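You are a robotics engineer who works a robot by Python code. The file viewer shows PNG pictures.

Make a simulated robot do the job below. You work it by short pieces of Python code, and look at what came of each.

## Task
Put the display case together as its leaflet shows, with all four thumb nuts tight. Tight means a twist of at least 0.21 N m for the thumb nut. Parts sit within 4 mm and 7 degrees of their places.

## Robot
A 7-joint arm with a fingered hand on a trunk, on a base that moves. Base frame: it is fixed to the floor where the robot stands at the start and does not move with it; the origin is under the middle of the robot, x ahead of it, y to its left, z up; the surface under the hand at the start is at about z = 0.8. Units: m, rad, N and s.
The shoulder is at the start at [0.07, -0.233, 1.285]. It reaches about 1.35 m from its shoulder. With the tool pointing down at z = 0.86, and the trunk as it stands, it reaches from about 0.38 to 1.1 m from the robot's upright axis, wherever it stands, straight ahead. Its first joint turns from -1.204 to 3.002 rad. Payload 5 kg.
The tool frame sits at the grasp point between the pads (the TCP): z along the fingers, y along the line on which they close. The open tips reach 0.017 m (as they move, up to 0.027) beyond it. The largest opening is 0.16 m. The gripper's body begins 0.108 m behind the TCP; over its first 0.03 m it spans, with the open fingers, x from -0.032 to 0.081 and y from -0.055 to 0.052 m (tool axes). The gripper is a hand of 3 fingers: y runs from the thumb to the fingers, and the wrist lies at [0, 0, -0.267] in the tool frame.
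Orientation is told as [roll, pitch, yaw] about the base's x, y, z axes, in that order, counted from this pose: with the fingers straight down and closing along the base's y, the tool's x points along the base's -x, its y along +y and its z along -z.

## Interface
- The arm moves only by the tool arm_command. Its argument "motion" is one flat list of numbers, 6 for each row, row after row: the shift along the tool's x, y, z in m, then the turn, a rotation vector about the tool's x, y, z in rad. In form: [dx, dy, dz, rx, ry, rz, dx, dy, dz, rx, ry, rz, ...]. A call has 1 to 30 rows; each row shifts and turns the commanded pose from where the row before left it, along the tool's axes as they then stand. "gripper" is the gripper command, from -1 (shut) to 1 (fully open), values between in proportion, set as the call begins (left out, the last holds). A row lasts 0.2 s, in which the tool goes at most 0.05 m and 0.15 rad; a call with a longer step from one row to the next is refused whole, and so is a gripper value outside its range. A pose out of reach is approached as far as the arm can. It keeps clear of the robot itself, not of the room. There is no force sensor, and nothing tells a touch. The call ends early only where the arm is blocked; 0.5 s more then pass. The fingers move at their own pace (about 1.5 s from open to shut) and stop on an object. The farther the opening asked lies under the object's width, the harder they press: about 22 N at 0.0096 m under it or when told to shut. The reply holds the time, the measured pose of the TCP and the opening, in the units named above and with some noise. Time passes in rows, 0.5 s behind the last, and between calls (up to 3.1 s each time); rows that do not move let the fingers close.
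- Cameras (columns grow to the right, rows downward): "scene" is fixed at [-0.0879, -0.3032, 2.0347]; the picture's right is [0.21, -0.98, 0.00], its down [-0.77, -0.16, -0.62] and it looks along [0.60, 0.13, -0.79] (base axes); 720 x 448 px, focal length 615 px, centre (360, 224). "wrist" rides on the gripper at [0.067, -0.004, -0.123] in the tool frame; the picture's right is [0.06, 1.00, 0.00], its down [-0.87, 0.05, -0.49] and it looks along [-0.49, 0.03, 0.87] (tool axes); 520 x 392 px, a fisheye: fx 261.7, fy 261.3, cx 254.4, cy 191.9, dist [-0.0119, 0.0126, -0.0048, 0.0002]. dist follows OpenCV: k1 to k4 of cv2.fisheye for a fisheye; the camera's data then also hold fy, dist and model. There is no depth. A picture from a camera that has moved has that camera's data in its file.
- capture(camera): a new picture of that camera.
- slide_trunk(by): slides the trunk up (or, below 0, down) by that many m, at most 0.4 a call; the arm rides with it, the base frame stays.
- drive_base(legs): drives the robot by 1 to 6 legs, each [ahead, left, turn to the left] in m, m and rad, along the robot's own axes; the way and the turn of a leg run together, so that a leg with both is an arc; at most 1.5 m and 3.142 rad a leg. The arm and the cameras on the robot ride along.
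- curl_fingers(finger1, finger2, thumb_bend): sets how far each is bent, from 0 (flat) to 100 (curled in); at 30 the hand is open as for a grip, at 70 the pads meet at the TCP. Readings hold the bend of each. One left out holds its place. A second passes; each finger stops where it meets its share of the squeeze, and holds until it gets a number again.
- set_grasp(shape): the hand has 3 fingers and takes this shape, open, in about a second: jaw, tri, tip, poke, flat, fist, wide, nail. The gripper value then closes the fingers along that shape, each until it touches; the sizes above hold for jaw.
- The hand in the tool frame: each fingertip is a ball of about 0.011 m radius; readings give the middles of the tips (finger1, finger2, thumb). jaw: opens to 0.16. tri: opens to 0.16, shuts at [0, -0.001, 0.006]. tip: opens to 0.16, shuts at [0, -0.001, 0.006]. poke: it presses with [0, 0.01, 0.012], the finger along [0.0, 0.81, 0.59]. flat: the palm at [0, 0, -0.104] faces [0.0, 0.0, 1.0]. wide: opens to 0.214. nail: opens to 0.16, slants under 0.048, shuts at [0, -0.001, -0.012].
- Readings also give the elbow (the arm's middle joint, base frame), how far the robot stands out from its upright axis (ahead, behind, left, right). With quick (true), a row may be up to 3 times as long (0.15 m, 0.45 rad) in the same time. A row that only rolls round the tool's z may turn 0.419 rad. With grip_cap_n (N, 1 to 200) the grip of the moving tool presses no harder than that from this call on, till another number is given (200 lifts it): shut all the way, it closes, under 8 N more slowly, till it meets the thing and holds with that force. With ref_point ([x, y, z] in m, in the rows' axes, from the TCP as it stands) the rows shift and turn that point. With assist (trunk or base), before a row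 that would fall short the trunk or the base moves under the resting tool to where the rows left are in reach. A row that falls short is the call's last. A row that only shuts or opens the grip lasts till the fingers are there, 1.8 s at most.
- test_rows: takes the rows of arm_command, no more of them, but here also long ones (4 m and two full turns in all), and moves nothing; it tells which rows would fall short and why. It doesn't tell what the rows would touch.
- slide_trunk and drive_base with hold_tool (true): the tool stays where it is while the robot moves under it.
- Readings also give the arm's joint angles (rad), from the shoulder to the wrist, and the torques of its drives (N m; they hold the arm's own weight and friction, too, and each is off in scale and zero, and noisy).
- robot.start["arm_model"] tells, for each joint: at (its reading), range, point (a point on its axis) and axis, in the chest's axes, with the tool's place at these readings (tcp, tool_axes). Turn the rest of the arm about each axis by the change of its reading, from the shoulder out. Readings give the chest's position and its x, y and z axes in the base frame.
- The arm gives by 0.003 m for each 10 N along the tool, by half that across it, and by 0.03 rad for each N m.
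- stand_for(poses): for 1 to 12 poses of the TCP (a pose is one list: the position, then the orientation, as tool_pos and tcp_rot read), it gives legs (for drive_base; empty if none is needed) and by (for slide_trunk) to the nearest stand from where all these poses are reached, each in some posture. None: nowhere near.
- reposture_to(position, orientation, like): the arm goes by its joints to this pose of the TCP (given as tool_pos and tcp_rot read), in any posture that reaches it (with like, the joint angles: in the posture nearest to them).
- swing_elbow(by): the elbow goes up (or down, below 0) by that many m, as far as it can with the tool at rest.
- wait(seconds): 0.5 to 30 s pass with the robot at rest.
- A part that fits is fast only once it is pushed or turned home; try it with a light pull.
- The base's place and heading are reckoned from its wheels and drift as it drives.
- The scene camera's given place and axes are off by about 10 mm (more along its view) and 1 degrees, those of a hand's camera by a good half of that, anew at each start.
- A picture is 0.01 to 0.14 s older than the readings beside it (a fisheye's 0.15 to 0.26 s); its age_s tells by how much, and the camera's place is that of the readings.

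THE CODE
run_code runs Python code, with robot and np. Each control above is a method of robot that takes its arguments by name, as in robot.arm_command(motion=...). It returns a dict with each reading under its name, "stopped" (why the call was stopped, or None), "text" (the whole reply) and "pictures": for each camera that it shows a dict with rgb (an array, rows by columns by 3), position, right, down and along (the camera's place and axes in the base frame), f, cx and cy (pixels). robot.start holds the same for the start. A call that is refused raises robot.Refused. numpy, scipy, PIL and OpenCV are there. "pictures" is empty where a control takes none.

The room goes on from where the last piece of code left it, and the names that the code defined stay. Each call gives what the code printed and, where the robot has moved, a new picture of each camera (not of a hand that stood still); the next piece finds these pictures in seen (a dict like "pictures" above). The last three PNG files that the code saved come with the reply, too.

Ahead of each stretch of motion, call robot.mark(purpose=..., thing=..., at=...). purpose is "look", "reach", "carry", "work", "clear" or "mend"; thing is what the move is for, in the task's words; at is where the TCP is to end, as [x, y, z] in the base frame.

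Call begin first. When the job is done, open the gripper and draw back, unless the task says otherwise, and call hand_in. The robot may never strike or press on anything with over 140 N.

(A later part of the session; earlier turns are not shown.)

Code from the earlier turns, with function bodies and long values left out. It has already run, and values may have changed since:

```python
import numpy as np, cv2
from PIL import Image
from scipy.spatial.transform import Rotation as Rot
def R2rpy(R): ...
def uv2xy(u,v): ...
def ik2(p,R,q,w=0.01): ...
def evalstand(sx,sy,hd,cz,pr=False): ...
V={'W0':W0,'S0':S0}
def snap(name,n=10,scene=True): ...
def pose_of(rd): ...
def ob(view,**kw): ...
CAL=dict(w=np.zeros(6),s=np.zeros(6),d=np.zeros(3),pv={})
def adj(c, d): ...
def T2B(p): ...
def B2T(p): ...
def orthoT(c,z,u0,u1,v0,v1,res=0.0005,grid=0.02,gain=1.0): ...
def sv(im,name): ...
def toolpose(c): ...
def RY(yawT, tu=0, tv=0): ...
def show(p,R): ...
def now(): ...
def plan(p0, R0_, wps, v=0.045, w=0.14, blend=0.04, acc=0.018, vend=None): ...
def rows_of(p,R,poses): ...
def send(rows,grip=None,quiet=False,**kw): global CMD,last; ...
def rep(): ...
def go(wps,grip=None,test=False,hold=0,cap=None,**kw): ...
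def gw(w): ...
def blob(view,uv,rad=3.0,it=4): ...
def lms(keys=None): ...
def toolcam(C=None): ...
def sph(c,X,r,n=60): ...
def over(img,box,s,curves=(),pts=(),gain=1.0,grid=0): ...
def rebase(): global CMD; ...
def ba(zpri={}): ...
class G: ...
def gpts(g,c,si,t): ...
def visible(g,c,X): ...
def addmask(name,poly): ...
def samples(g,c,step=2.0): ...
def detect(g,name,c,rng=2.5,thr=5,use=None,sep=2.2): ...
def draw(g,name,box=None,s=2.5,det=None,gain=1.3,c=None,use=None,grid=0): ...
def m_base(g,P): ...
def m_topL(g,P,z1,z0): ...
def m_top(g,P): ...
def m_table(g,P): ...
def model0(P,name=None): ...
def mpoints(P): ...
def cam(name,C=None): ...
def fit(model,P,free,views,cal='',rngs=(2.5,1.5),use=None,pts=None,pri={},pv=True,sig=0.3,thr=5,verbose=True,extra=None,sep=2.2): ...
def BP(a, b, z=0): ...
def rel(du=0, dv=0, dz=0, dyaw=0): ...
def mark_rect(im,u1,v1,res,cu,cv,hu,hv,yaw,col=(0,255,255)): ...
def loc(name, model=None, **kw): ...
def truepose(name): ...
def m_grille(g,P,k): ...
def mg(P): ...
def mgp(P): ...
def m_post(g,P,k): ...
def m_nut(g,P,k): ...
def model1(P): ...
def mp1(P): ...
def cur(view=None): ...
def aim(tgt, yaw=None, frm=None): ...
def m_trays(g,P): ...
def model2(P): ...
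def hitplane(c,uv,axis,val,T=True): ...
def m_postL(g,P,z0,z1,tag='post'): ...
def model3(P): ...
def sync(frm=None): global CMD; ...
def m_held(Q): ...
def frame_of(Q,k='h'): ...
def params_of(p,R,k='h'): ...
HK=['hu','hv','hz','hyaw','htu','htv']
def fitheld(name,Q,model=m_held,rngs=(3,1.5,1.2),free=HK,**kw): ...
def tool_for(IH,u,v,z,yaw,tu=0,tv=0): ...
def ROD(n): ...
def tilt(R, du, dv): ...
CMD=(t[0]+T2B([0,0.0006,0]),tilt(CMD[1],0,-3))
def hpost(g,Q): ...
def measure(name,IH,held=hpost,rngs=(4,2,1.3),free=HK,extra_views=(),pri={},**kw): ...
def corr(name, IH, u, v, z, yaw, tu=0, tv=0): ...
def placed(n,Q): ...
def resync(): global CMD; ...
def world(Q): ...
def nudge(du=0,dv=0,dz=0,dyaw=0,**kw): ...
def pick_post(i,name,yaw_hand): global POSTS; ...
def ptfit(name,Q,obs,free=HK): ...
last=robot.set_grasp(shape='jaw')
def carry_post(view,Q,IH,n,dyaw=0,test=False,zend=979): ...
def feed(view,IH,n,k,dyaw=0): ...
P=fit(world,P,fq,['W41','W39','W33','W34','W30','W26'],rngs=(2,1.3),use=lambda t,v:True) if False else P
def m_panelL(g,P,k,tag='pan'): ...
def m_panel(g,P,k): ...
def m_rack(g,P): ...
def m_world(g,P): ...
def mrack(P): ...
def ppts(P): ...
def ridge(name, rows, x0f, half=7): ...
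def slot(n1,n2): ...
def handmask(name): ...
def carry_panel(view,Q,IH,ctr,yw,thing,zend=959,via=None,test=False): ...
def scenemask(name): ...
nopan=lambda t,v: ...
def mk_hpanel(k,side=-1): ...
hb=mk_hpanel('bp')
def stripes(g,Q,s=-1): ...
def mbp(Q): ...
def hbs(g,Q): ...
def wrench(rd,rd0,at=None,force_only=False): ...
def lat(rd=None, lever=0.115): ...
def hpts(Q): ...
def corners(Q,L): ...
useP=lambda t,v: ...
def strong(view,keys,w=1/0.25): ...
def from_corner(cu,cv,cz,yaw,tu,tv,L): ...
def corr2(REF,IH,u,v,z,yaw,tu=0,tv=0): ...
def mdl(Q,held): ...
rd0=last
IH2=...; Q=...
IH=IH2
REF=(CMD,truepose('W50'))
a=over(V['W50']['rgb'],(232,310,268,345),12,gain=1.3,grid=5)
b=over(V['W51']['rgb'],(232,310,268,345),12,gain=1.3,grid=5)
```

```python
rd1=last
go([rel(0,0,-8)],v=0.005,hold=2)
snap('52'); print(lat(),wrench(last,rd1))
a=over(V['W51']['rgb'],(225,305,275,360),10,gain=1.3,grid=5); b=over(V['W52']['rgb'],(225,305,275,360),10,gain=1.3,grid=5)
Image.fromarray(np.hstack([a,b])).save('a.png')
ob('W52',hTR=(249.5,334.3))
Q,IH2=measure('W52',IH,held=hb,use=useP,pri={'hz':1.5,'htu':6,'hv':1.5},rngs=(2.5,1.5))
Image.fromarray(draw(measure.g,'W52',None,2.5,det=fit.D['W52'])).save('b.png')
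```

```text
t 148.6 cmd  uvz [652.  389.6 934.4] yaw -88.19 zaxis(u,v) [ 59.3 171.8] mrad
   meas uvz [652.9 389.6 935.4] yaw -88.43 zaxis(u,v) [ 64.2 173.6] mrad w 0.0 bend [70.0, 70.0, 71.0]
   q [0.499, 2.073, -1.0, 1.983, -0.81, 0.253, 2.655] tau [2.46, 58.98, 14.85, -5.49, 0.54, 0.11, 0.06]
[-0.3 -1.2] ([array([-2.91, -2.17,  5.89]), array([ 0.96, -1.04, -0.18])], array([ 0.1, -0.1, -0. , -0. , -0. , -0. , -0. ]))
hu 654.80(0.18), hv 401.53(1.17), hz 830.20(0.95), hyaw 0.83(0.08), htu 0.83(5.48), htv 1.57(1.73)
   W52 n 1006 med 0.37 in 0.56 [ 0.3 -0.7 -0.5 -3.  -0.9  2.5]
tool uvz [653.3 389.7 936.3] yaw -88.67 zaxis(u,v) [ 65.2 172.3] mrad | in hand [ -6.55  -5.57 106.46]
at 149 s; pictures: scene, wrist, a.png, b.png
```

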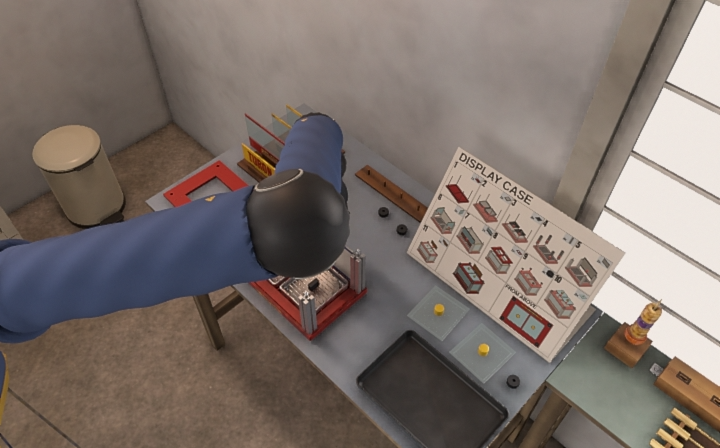

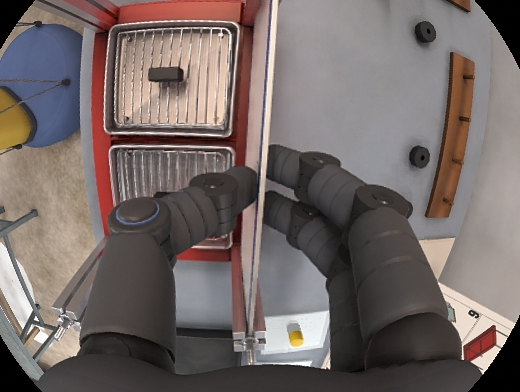

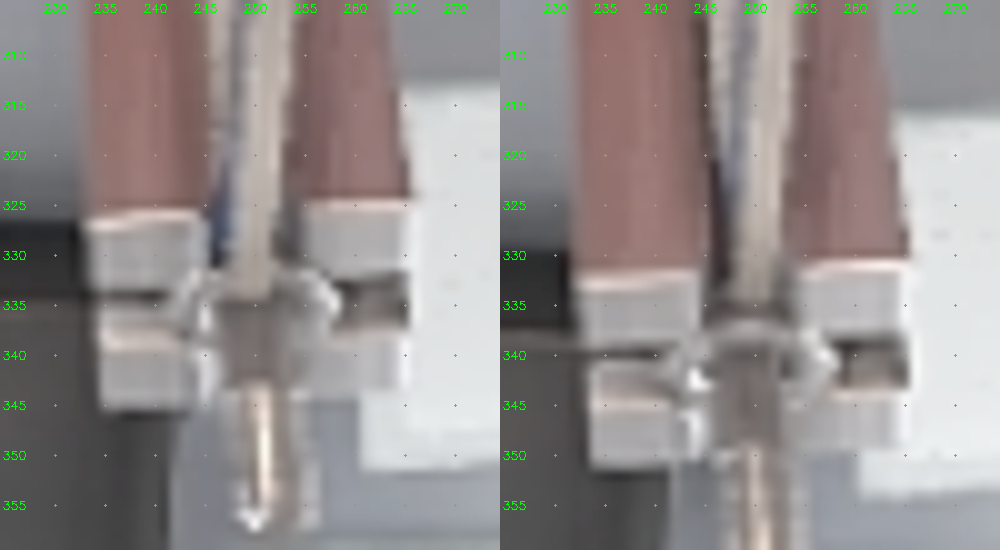

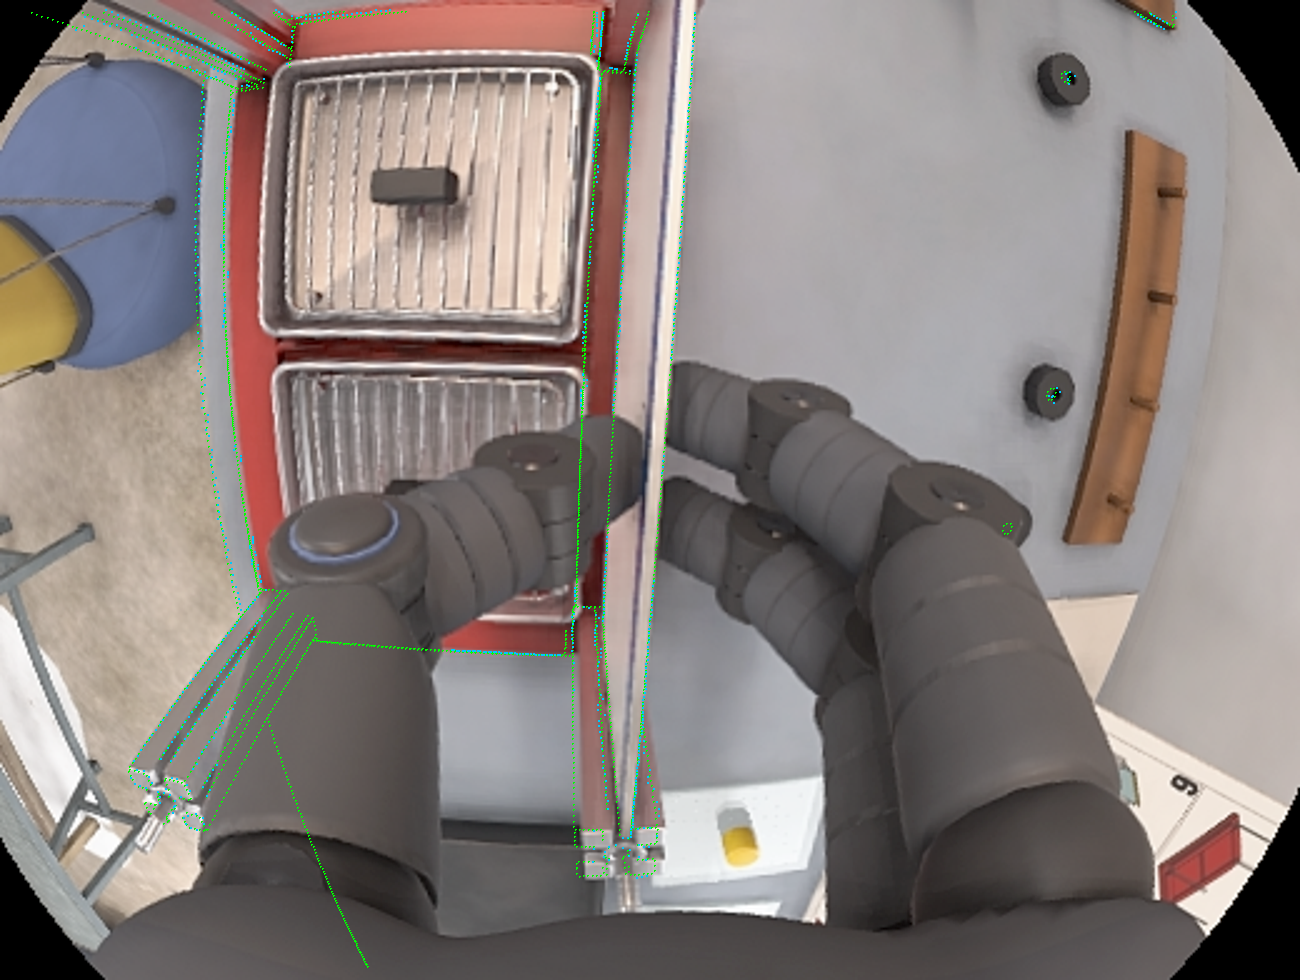

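```python
print({k:round(float(v),2) for k,v in P.items()})
d=np.abs(V['S52']['rgb'].astype(int)-V['S49']['rgb'].astype(int)).max(2)
Image.fromarray(np.hstack([over(V['S49']['rgb'],(280,240,375,345),7,gain=1.3,grid=10),over(V['S52']['rgb'],(280,240,375,345),7,gain=1.3,grid=10)])).save('b.png')
Image.fromarray(np.clip(d*4,0,255).astype(np.uint8)).crop((140,100,440,360)).resize((900,780)).save('a.png')
```

```text
{'zt': 799.72, 'bu': 577.09, 'bv': 399.99, 'byaw': 0.9, 'bA': 91.16, 'bB': 141.69, 'zb': 820.67, 'zr': 828.89, 'ai': 64.09, 'ao': 86.27, 'bi': 114.08, 'bo': 135.62, 'al': 59.56, 'bl': 109.43, 'dw': 0.94, 'zd': 826.76, 'ra': 74.97, 'rb': 124.95, 'rr': 2.68, 'zrod': 972.2, 'tu': 585.43, 'tv': 711.69, 'tyaw': -0.22, 'tA': 91.87, 'tB': 141.81, 'tz': 809.66, 'tz0': 800.2, 'wa': 50.1, 'wb0': 8.76, 'wb1': 100.15, 'hr': 3.99, 'tabu': 449.67, 'tabv': 872.91, 'tabyaw': 0.9, 'gAu': 771.55, 'gAv': 350.69, 'gAyaw': -2.98, 'gBu': 741.77, 'gBv': 230.09, 'gByaw': 0.23, 'hA': 13.68, 'hB': 5.56, 'hz0': 809.0, 'hz1': 829.0, 'gz': 807.0, 'gU': 54.5, 'gV': 45.5, 'pH': 12.0, 'ps': 2.24, 'pz0': 807.33, 'pz1': 937.65, 'pbr': 3.8, 'p1u': 939.8, 'p1v': 526.02, 'p2u': 940.78, 'p2v': 466.25, 'p3u': 941.89, 'p3v': 406.42, 'p4u': 943.1, 'p4v': 346.5, 'p1yaw': 1.18, 'p2yaw': 1.22, 'p3yaw': 0.36, 'p4yaw': 0.8, 'n1u': 858.38, 'n1v': 563.76, 'n2u': 870.83, 'n2v': 402.42, 'n3u': 862.28, 'n3v': 329.43, 'n4u': 733.69, 'n4v': -117.65, 'nR': 14.0, 'nz': 815.91, 'nh': 3.32, 'ps2': 3.89, 'qBLu': 649.82, 'qBLv': 525.63, 'qBLyaw': 0.97, 'qFLu': 500.2, 'qFLv': 523.51, 'qFLyaw': 0.44, 'qFRu': 503.98, 'qFRv': 273.89, 'qFRyaw': 0.41, 'qBRu': 654.41, 'qBRv': 275.96, 'qBRyaw': 3.18, 'pt': 1.5, 'pHt': 121.0, 'Lb': 117.2, 'Ls': 67.5, 'Lf': 117.5, 'Hf': 121.0, 'bpu': 935.1, 'bpv': 725.93, 'bpz': 807.2, 'bpyaw': 1.0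, 'bptu': 0.0, 'bptv': 0.0, 's1u': 882.4, 's1v': 725.18, 's1z': 807.2, 's1yaw': 1.0, 's1tu': 0.0, 's1tv': 0.0, 's2u': 830.7, 's2v': 724.59, 's2z': 807.2, 's2yaw': 1.0, 's2tu': 0.0, 's2tv': 0.0, 'fpu': 778.7, 'fpv': 723.59, 'fpz': 807.2, 'fpyaw': 1.0, 'fptu': 0.0, 'fptv': 0.0, 'rku': 831.39, 'rkv': 724.51, 'rkyaw': 1.02, 'rkA': 123.89, 'rkB': 89.79, 'rkz': 807.33, 'st1': 119.32, 'st2': 110.61, 'sb1': 9.02, 'sb2': 1.69, 'Lst': 116.62}
at 149 s; pictures: b.png, a.png
```

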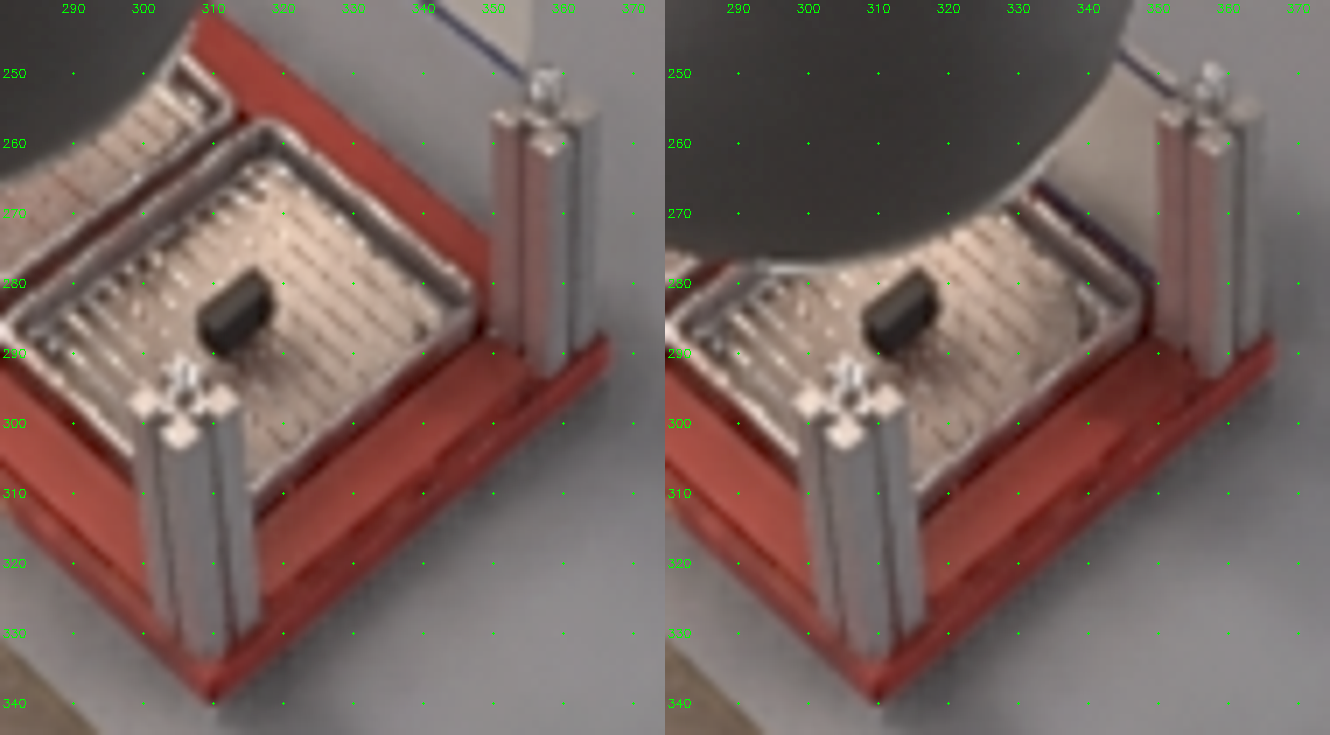

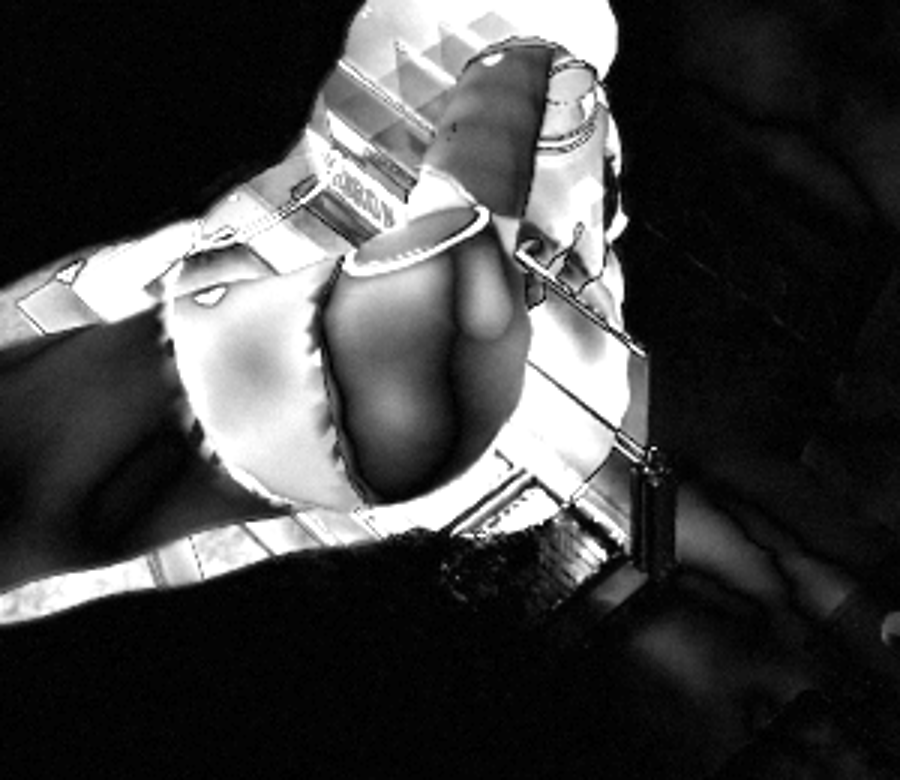

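```python
def RT_(yaw,ty=0.,tx=0.):
    # hand pointing down at table yaw, leaned about its own x so that z goes toward +y by ty (rad)
    return RY(yaw)@Rot.from_rotvec([-ty,tx,0]).as_matrix()
print(show(T2B((0.8824,0.7252,0.955)),RT_(-89,0.055)))
def go2(wps,grip=None,pre=0,hold=0,cap=None,test=False,**kw):
    wps=[(T2B(a[0]),a[1] if np.ndim(a[1]) else RY(a[1])) for a in wps]
    rows=[np.zeros(6)]*pre+rows_of(*CMD,plan(*CMD,wps,**kw))+[np.zeros(6)]*hold
    if test: print(len(rows),robot.test_rows(motion=[float(x) for x in np.ravel(rows[:30])])['text']); return
    return send(rows,grip,**({'grip_cap_n':cap} if cap else {}))
Rp=RT_(-89,0.055)
wps=[rel(0,0,66),((0.8824,0.7252,1.005),Rp),((0.8824,0.7252,0.955),Rp)]
go2(wps,test=True,v=[0.025,0.045,0.02],blend=[0.02,0.035])
```

```text
uvz [882.4 725.2 955. ] yaw -89.00 zaxis(u,v) [55.  1.] mrad
16 every row is in reach
fingertips at the last pose, as now bent (base frame): [[1.154, 0.124, 0.95], [1.137, 0.099, 0.95], [1.13, 0.122, 0.951]]
at 149 s; pictures: scene, wrist
```

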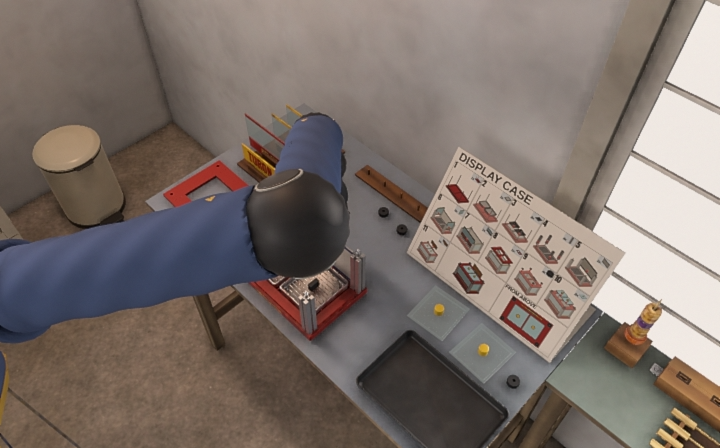

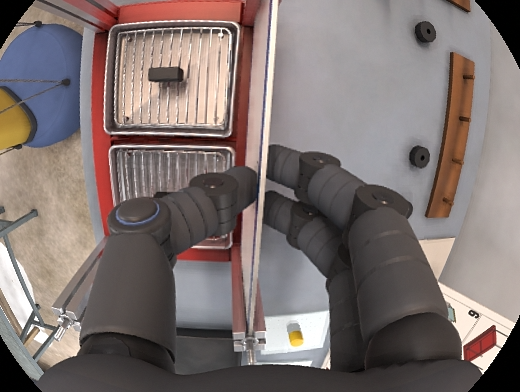

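```python
robot.mark(purpose='clear',thing='back panel',at=list(T2B(wps[0][0])))
send([np.zeros(6)],gw(0.018),quiet=True)
robot.mark(purpose='reach',thing='side pane',at=list(T2B((0.8824,0.7252,0.9225))))
go2(wps,hold=2,v=[0.025,0.045,0.02],blend=[0.02,0.035])
snap('53'); scenemask('S53')
c,yw,_=slot('BL','BR'); P.update(bpu=c[0],bpv=c[1],bpz=828.9,bpyaw=yw); INCASE=['bp']
Q=fit(world,P,['s1u','s1v','s1yaw'],['W53'],rngs=(3,1.5),use=lambda t,v:True)
print(show(*truepose('W53')))
Image.fromarray(draw(world(Q),'W53',None,2.5,det=fit.D['W53'])).save('a.png')
```

```text
t 154.3 cmd  uvz [882.4 725.2 955. ] yaw -89.00 zaxis(u,v) [55.  1.] mrad
   meas uvz [883.4 725.  954.6] yaw -89.23 zaxis(u,v) [59.   0.8] mrad w 0.0184 bend [66.0, 66.0, 65.0]
   q [-0.949, 2.271, 0.346, 1.199, -0.981, 0.548, 2.77] tau [38.29, 35.18, 12.65, -11.51, 0.25, -0.09, -0.04]
s1u 880.05(0.11), s1v 725.53(0.20), s1yaw 1.17(0.11)
   W53 n 1522 med 0.18 in 0.81 [-1.4  0.1  2.   0.7  1.1 -1.4]
uvz [882.2 722.2 954.6] yaw -89.14 zaxis(u,v) [56.5  1.3] mrad
at 154 s; pictures: scene, wrist, a.png
```

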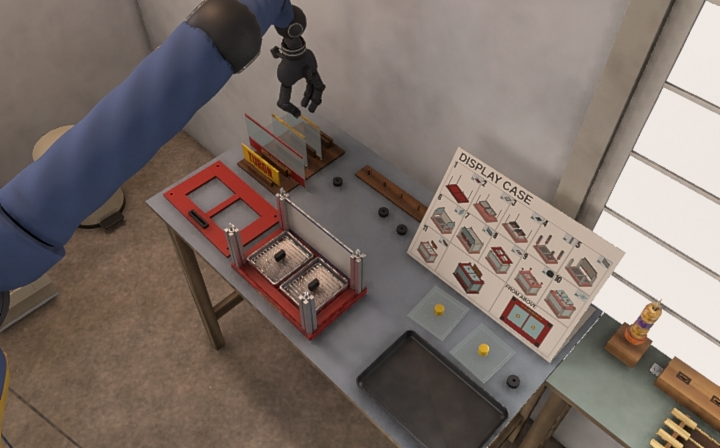

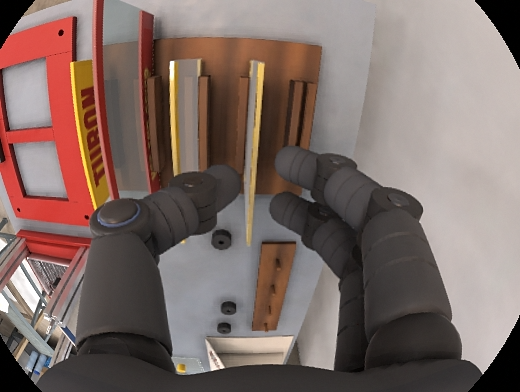

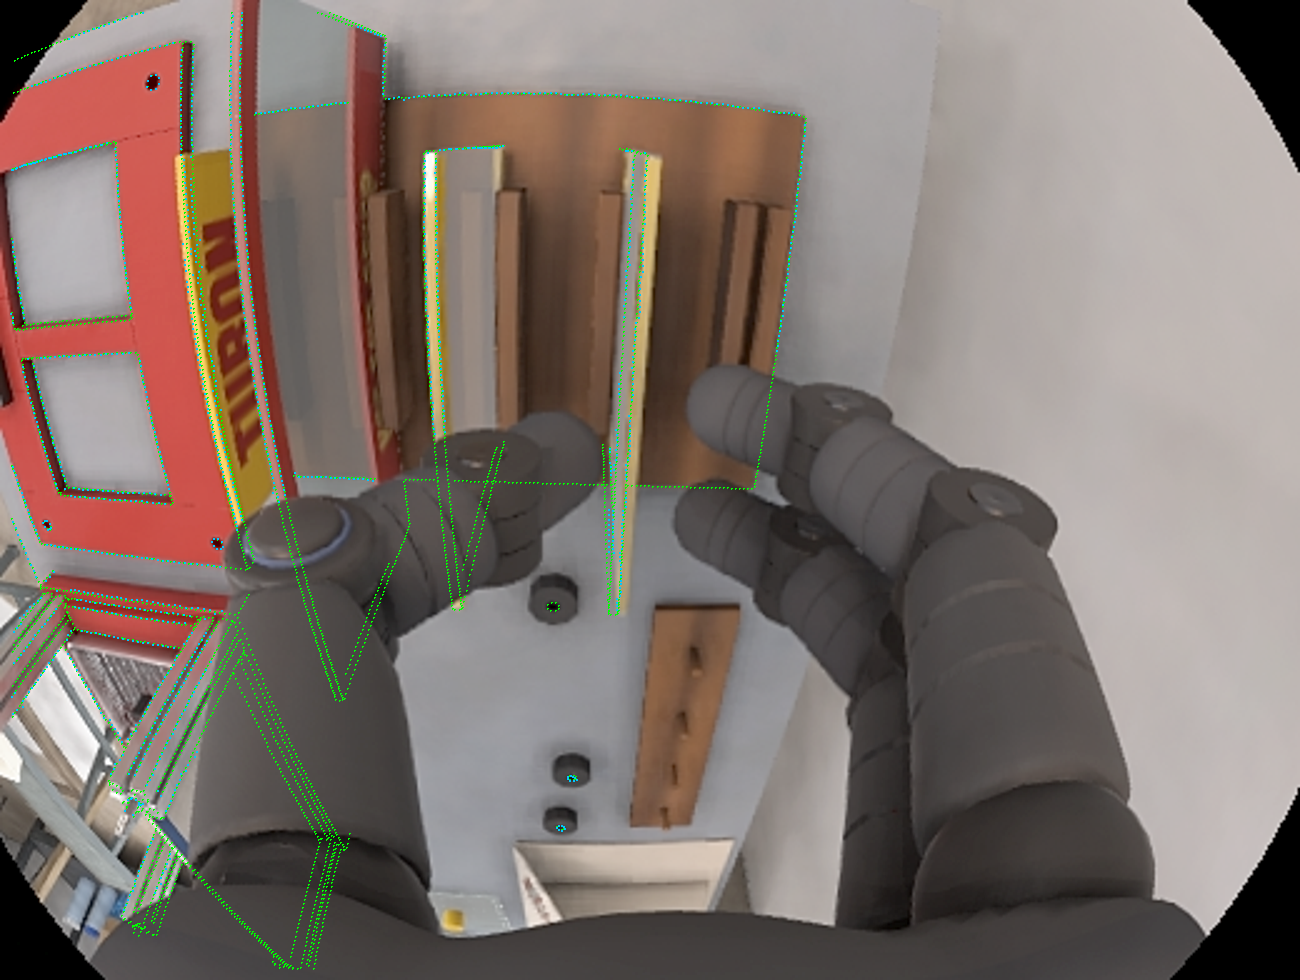

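```python
Q=dict(P); Q['s1u']=882.9
Q=fit(world,Q,['s1u','s1v','s1yaw','s1tv'],['W53'],rngs=(1.5,1.2),pri={'s1tv':(0,15)})
a=draw(world(Q),'W53',(225,45,290,260),6,det=fit.D['W53']); b=over(V['W53']['rgb'],(225,45,290,260),6,gain=1.3,grid=10)
Image.fromarray(np.hstack([a,b])).save('a.png'); print(show(*truepose('W53')))
g=G().fr(*[Q['s1'+x] for x in('u','v','z','yaw','tu','tv')]); print(B2T(g.X([(0,0,121),(0,0,110),(0,0,0)]))*1e3)
```

```text
s1u 883.40(0.30), s1v 725.08(0.19), s1yaw 0.85(0.11), s1tv -2.70(2.62)
   W53 n 1545 med 0.17 in 0.85 [-1.4  0.1  2.1  0.7  1.1 -1.4]
uvz [882.2 722.2 954.6] yaw -89.14 zaxis(u,v) [56.5  1.3] mrad
[[883.07766462 725.07735759 928.19955932]
 [883.10735215 725.07735759 917.19959939]
 [883.40422744 725.07735759 807.2       ]]
at 154 s; pictures: a.png
```

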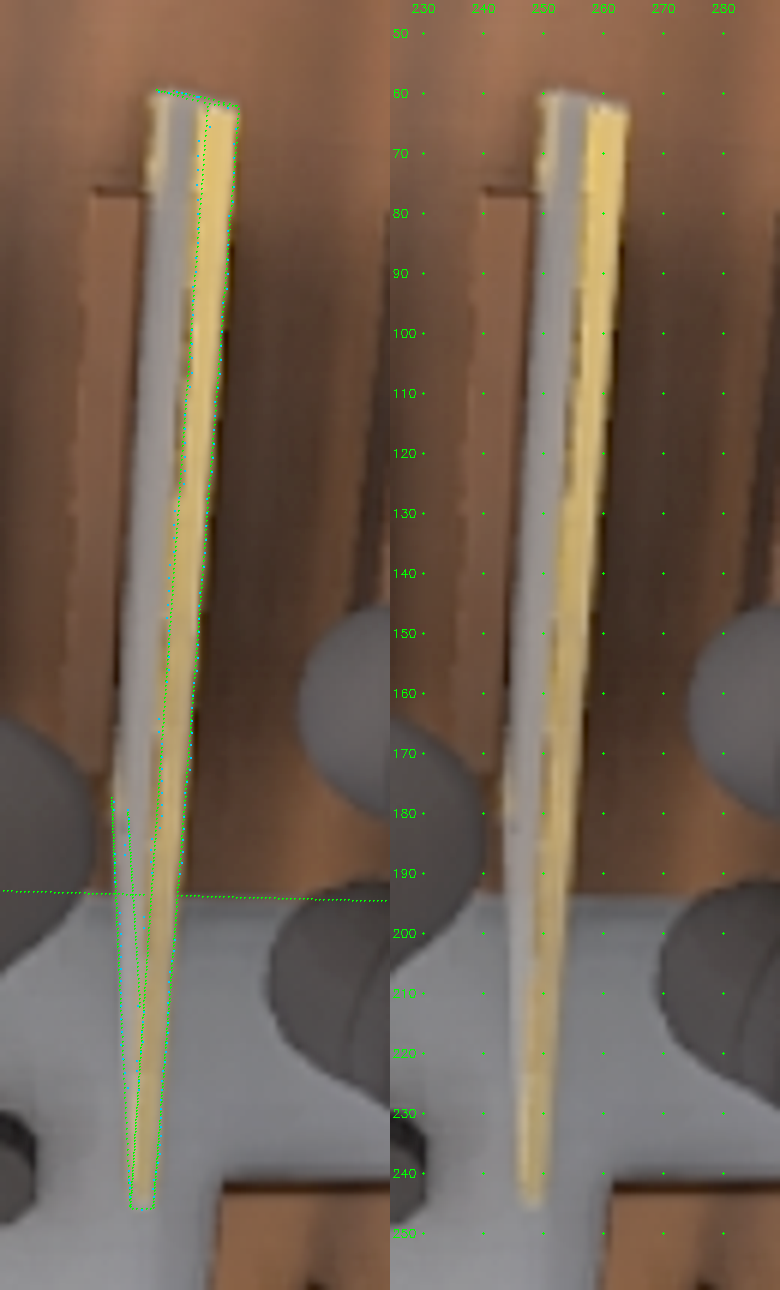

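```python
P.update({k:Q[k] for k in('s1u','s1v','s1yaw','s1tv')})
t=aim((0.8820,0.7251,0.9225),RT_(-89.1,0.057),truepose('W53'))
go2([t],v=0.014,hold=1)
send([np.zeros(6)],-1,grip_cap_n=22)
send([np.zeros(6)],quiet=True)
snap('54',scene=False)
RACK=['s2','fp']; hs=mk_hpanel('s1',-1)
tp,tR=truepose('W54'); g=G().fr(*[P['s1'+x] for x in('u','v','z','yaw','tu','tv')]); Qs=dict(P); Qs.update(zip(HK,[P['s1'+x] for x in('u','v','z','yaw','tu','tv')])); p,R=frame_of(Qs)
IH=(tR.T@(p-tp),tR.T@R)
Q,IH=measure('W54',IH,held=hs,pri={'hz':0.3,'htu':2,'hv':0.6},rngs=(2,1.3))
a=draw(measure.g,'W54',(215,20,300,300),4.5,det=fit.D['W54']); b=over(V['W54']['rgb'],(215,20,300,300),4.5,gain=1.3,grid=10)
Image.fromarray(np.hstack([a,b])).save('a.png')
```

```text
t 155.5 cmd  uvz [882.2 728.1 922.9] yaw -88.96 zaxis(u,v) [55.4  0.6] mrad
   meas uvz [883.8 726.5 923.1] yaw -89.23 zaxis(u,v) [59.9  2.8] mrad w 0.0184 bend [66.0, 66.0, 65.0]
   q [-0.998, 2.265, 0.365, 1.196, -0.946, 0.529, 2.787] tau [38.0, 34.48, 12.48, -10.94, 0.31, 0.04, 0.18]
t 157.0 cmd  uvz [882.2 728.1 922.9] yaw -88.96 zaxis(u,v) [55.4  0.6] mrad
   meas uvz [884.1 726.9 922.7] yaw -89.23 zaxis(u,v) [59.9  2.8] mrad w 0.0 bend [71.0, 70.0, 71.0]
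   q [-1.0, 2.265, 0.365, 1.196, -0.946, 0.529, 2.789] tau [39.25, 32.07, 11.97, -10.67, 0.2, -0.19, 0.11]
hu 883.40(0.37), hv 724.38(0.26), hz 807.26(0.29), hyaw 1.48(0.11), htu 0.43(1.79), htv -18.38(3.45)
   W54 n 1488 med 0.21 in 0.80 [-1.8  0.7  1.1 -0.4  2.4 -2. ]
tool uvz [882.1 725.  923.1] yaw -89.12 zaxis(u,v) [57.8  2.9] mrad | in hand [ -0.87  -5.44 115.74]
at 157 s; pictures: scene, wrist, a.png
```

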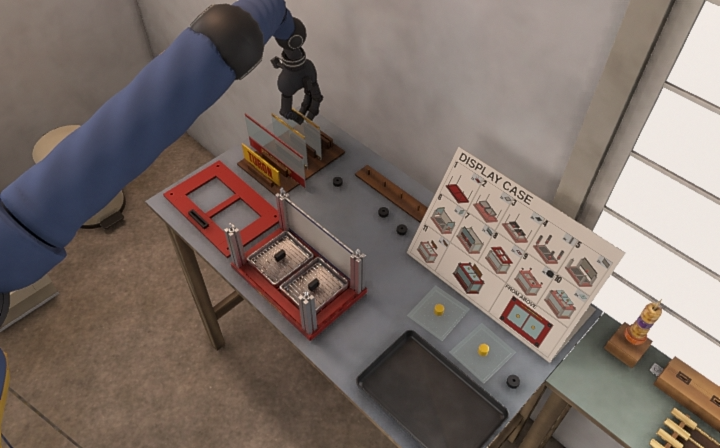

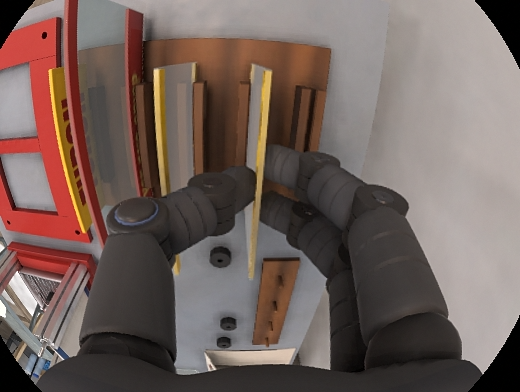

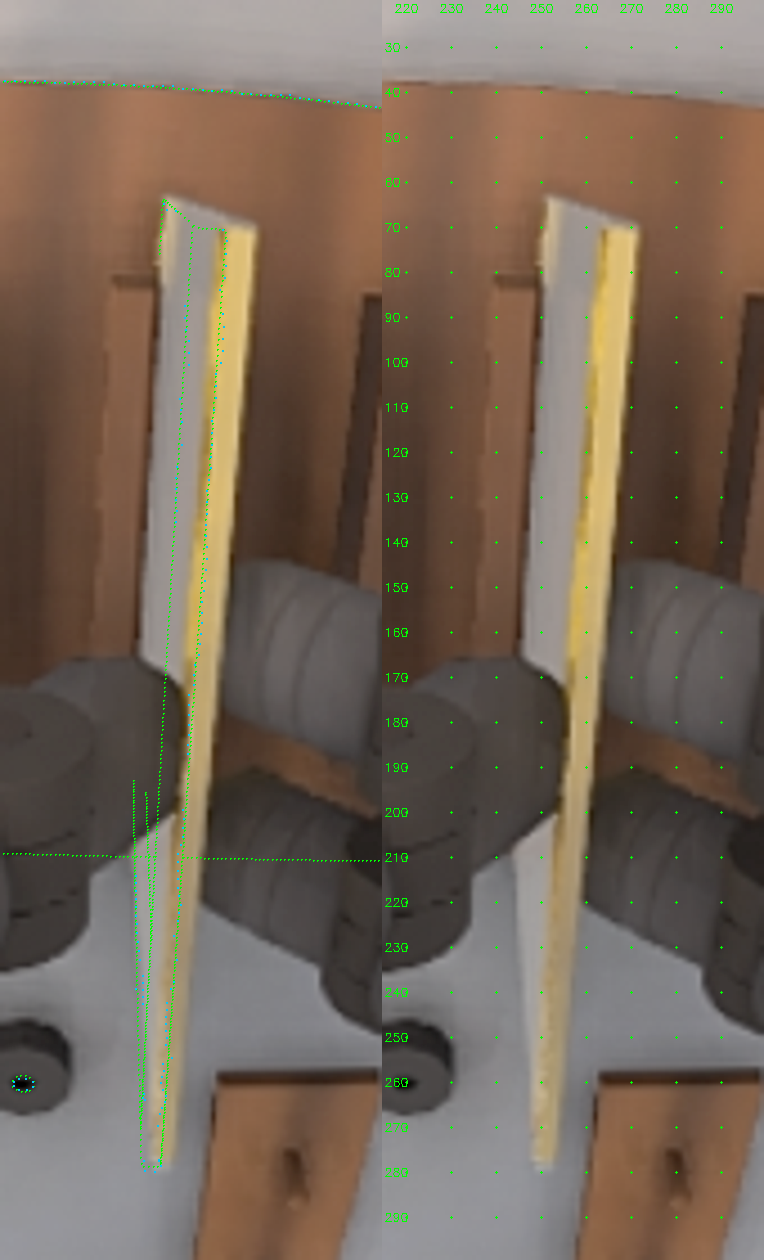

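```python
L=P['Ls']; H=P['pHt']
obs=[((1.6,L,H),(271.4,70.0)),((-1.6,L,H),(264.2,70.2)),((-1.6,L,0),(251.6,62.9)),((0,-L,H),(250.4,279.0))]
Q2,IH2=ptfit('W54',Qs,obs,free=['hu','hv','hyaw','htv'])
Q,IH=measure('W54',IH2,held=hs,pri={'hz':0.3,'htu':2},rngs=(1.3,1.0))
a=draw(measure.g,'W54',(235,55,285,100),12,det=fit.D['W54']); b=draw(measure.g,'W54',(225,245,275,290),12,det=fit.D['W54'])
a2=over(V['W54']['rgb'],(235,55,285,100),12,gain=1.3,grid=5); b2=over(V['W54']['rgb'],(225,245,275,290),12,gain=1.3,grid=5)
Image.fromarray(np.vstack([np.hstack([a,a2]),np.hstack([b,b2])])).save('a.png')
```

```text
{'hu': np.float64(883.7), 'hv': np.float64(724.7), 'hz': 807.2, 'hyaw': np.float64(0.9), 'htu': 0, 'htv': np.float64(-1.6)} 0.65
hu 883.12(0.41), hv 725.15(0.24), hz 807.05(0.23), hyaw 0.92(0.08), htu 1.32(1.71), htv 3.70(3.64)
   W54 n 1555 med 0.18 in 0.87 [-1.9  0.8  1.  -0.4  2.7 -1.9]
tool uvz [882.1 725.  923.2] yaw -89.11 zaxis(u,v) [58.1  2.9] mrad | in hand [-8.00e-02 -5.70e+00  1.16e+02]
at 157 s; pictures: a.png
```

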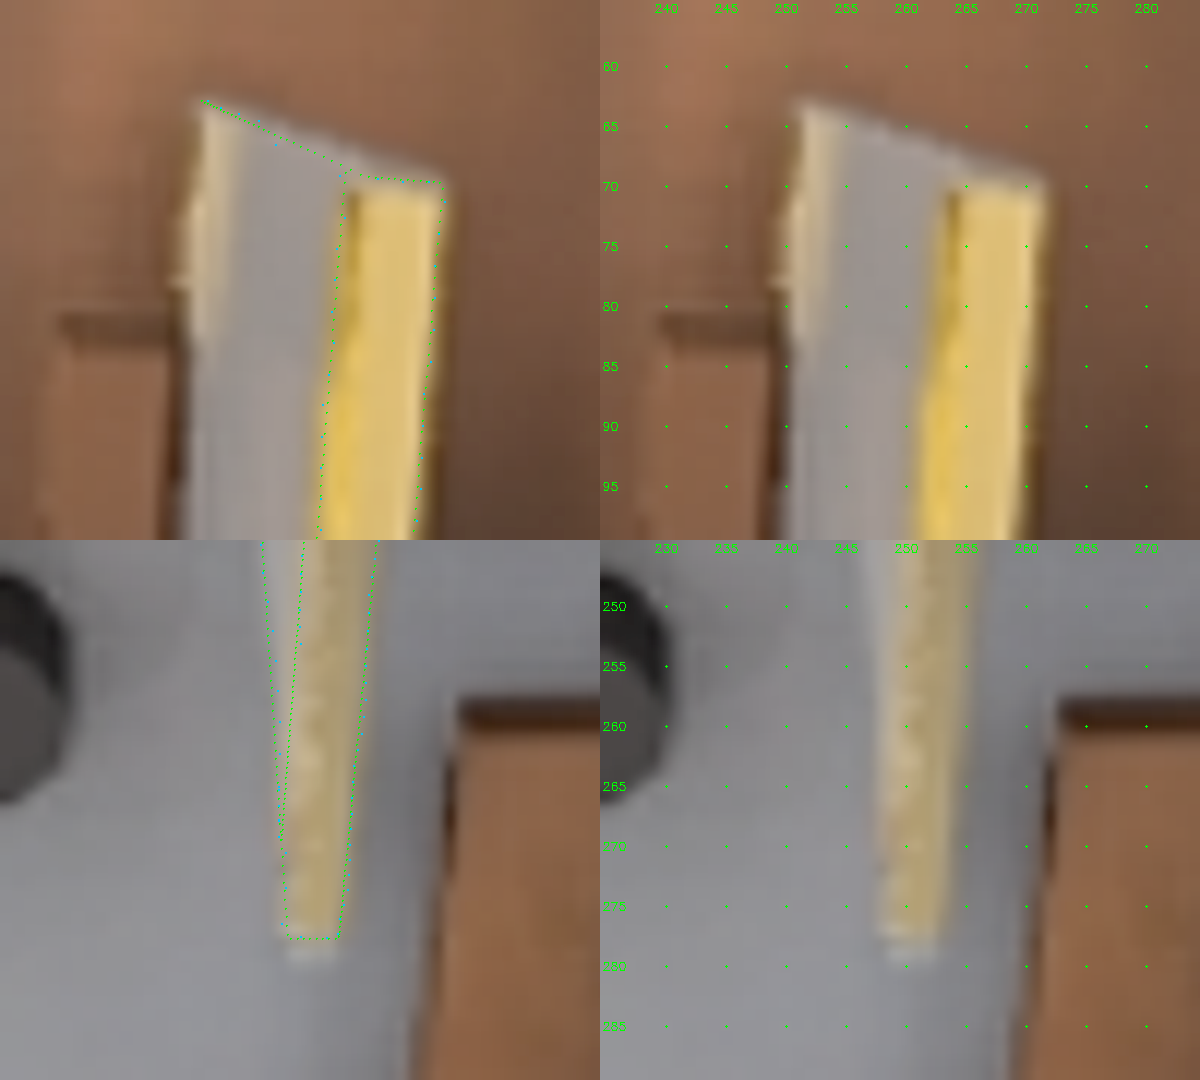

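```python
Q['hv']=725.3; p,R=frame_of(Q); tp,tR=truepose('W54'); IH=(tR.T@(p-tp),tR.T@R); IHs1=IH
cL=(np.array([P['qBLu'],P['qBLv']])+np.array([P['qFLu'],P['qFLv']]))/2; cL=(cL+(ROD('BL')+ROD('FL'))/2)/2; print(cL)
carry_panel('W54',Q,IH,cL+np.array([0,-1.5]),90.85,'side pane',zend=976,test=True)
carry_panel('W54',Q,IH,cL+np.array([0,-1.5]),90.85,'side pane',zend=976)
snap('55'); scenemask('S55')
Image.fromarray(over(V['W55']['rgb'],(180,0,340,330),4,gain=1.3,grid=20)).save('a.png')
```

```text
[575.06932123 524.74873426]
20 every row is in reach
fingertips at the last pose, as now bent (base frame): [[0.762, 0.136, 1.086], [0.788, 0.12, 1.086], [0.765, 0.112, 1.087]]
t 161.9 cmd  uvz [ 575.4  524.9 1091.9] yaw 0.97 zaxis(u,v) [ 0.8 59.1] mrad
   meas uvz [ 575.5  523.5 1092.5] yaw 0.73 zaxis(u,v) [-0.7 54. ] mrad w 0.0 bend [70.0, 70.0, 71.0]
   q [0.223, 2.162, -0.374, 2.124, -1.105, 0.431, 1.41] tau [9.77, 58.35, 16.06, -9.56, 0.2, 0.04, 0.05]
at 162 s; pictures: scene, wrist, a.png
```

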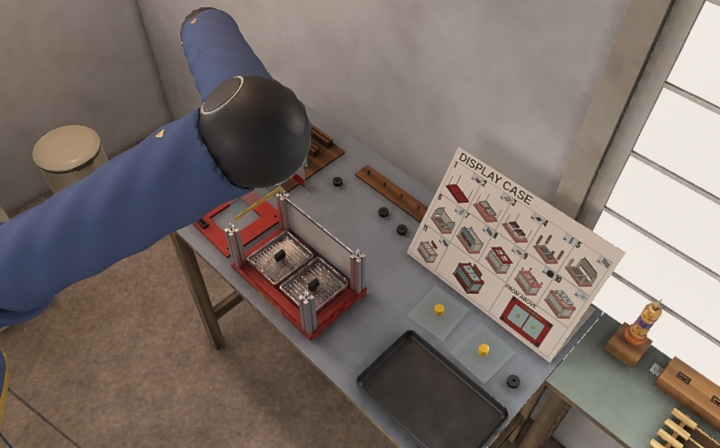

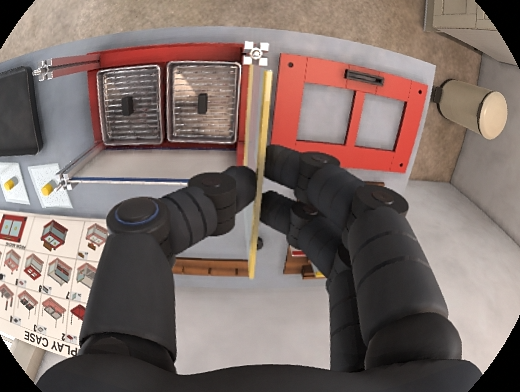

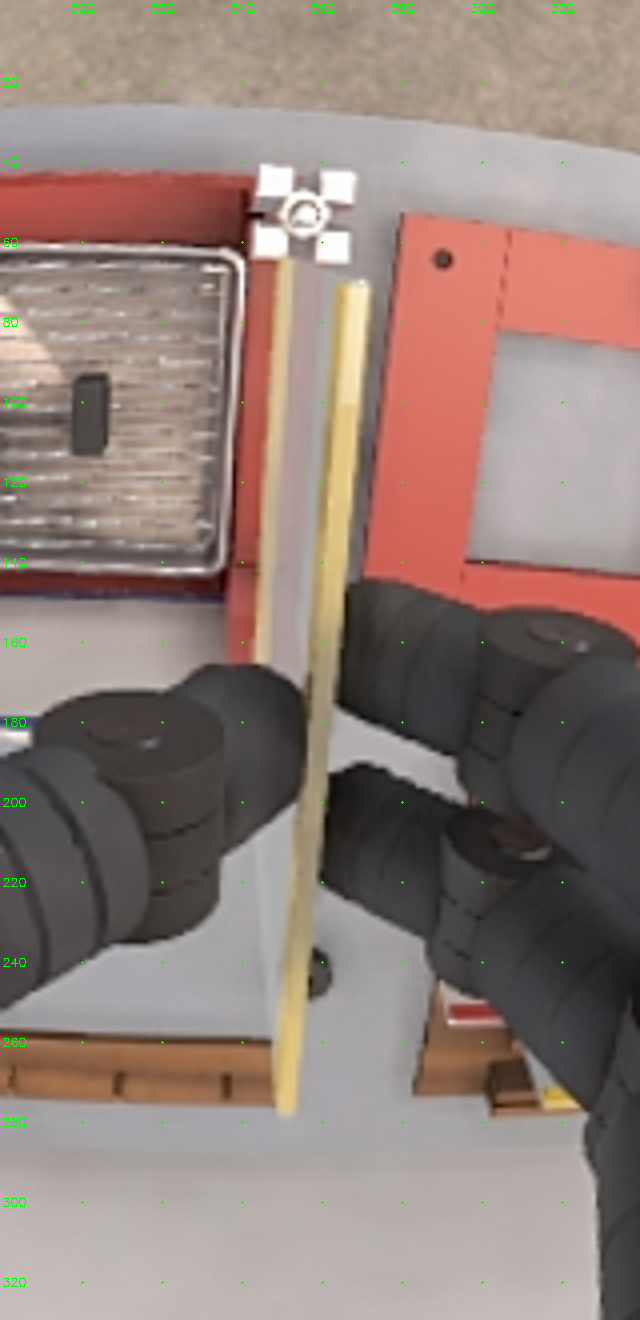

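```python
def hsP(g,Q):
    L=Q['Ls']; H=Q['pHt']; t=1.6
    g.line((t,-L+1,H),(t,L-1,H),'ohT'); g.line((-t,-L+1,0),(-t,L-1,0),'ohB'); g.line((-t,-L+1,H-8),(-t,L-1,H-8),'hband')
    g.solid(-t,t,-L,L,H-8,H); g.solid(-t,t,-L,L,0,7)
def ihpri(view,IH,sx=0.3,sz=0.3,st=0.002):
    # keep the in-hand position along tool x,z and the turn about tool y
    def ex(Q,C):
        old=dict(CAL); CAL.update(C); tp,tR=truepose(view); CAL.update(old); p,R=frame_of(Q); d=(tR.T@(p-tp)-IH[0])*1e3
        r=Rot.from_matrix(tR.T@R@IH[1].T).as_rotvec(); return np.array([d[0]/sx,d[2]/sz,r[1]/st])
    return ex
usePS=lambda t,v:not t.startswith('pan')
loc('W55',world,use=usePS)
Q,IH2=measure('W55',IH,held=hsP,use=usePS,extra=ihpri('W55',IH),rngs=(1.6,1.2))
print(corners(Q,P['Ls']))
ims=[]
for v in('W54','W55'):
    ims.append(np.vstack([over(V[v]['rgb'],(235,38,285,88),12,gain=1.0,grid=5),over(V[v]['rgb'],(225,245,275,290),12,gain=1.3,grid=5)]))
ims.append(np.vstack([draw(measure.g,'W55',(235,38,285,88),12,gain=1.0,det=fit.D['W55']),draw(measure.g,'W55',(225,245,275,290),12,det=fit.D['W55'])]))
Image.fromarray(np.hstack(ims)).save('a.png')
Image.fromarray(draw(measure.g,'S55',(215,170,305,270),9)).save('b.png')
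```

```text
W55 n 1369 med 0.20 in 0.82 [-1.6  0.8  1.   1.   0.7 -0.7]
hu 577.16(0.31), hv 521.91(0.27), hz 975.95(0.33), hyaw 90.71(0.09), htu -12.15(2.26), htv -1.67(2.07)
   W55 n 1508 med 0.19 in 0.84 [-1.5  0.8  1.   0.7  0.7 -0.8]
tool uvz [ 577.1  521.6 1092.1] yaw 0.72 zaxis(u,v) [ 0.2 52.5] mrad | in hand [ 7.00e-02 -5.78e+00  1.16e+02]
[[644.7 522.8 976.1]
 [509.7 521.1 975.9]]
at 162 s; pictures: a.png, b.png
```

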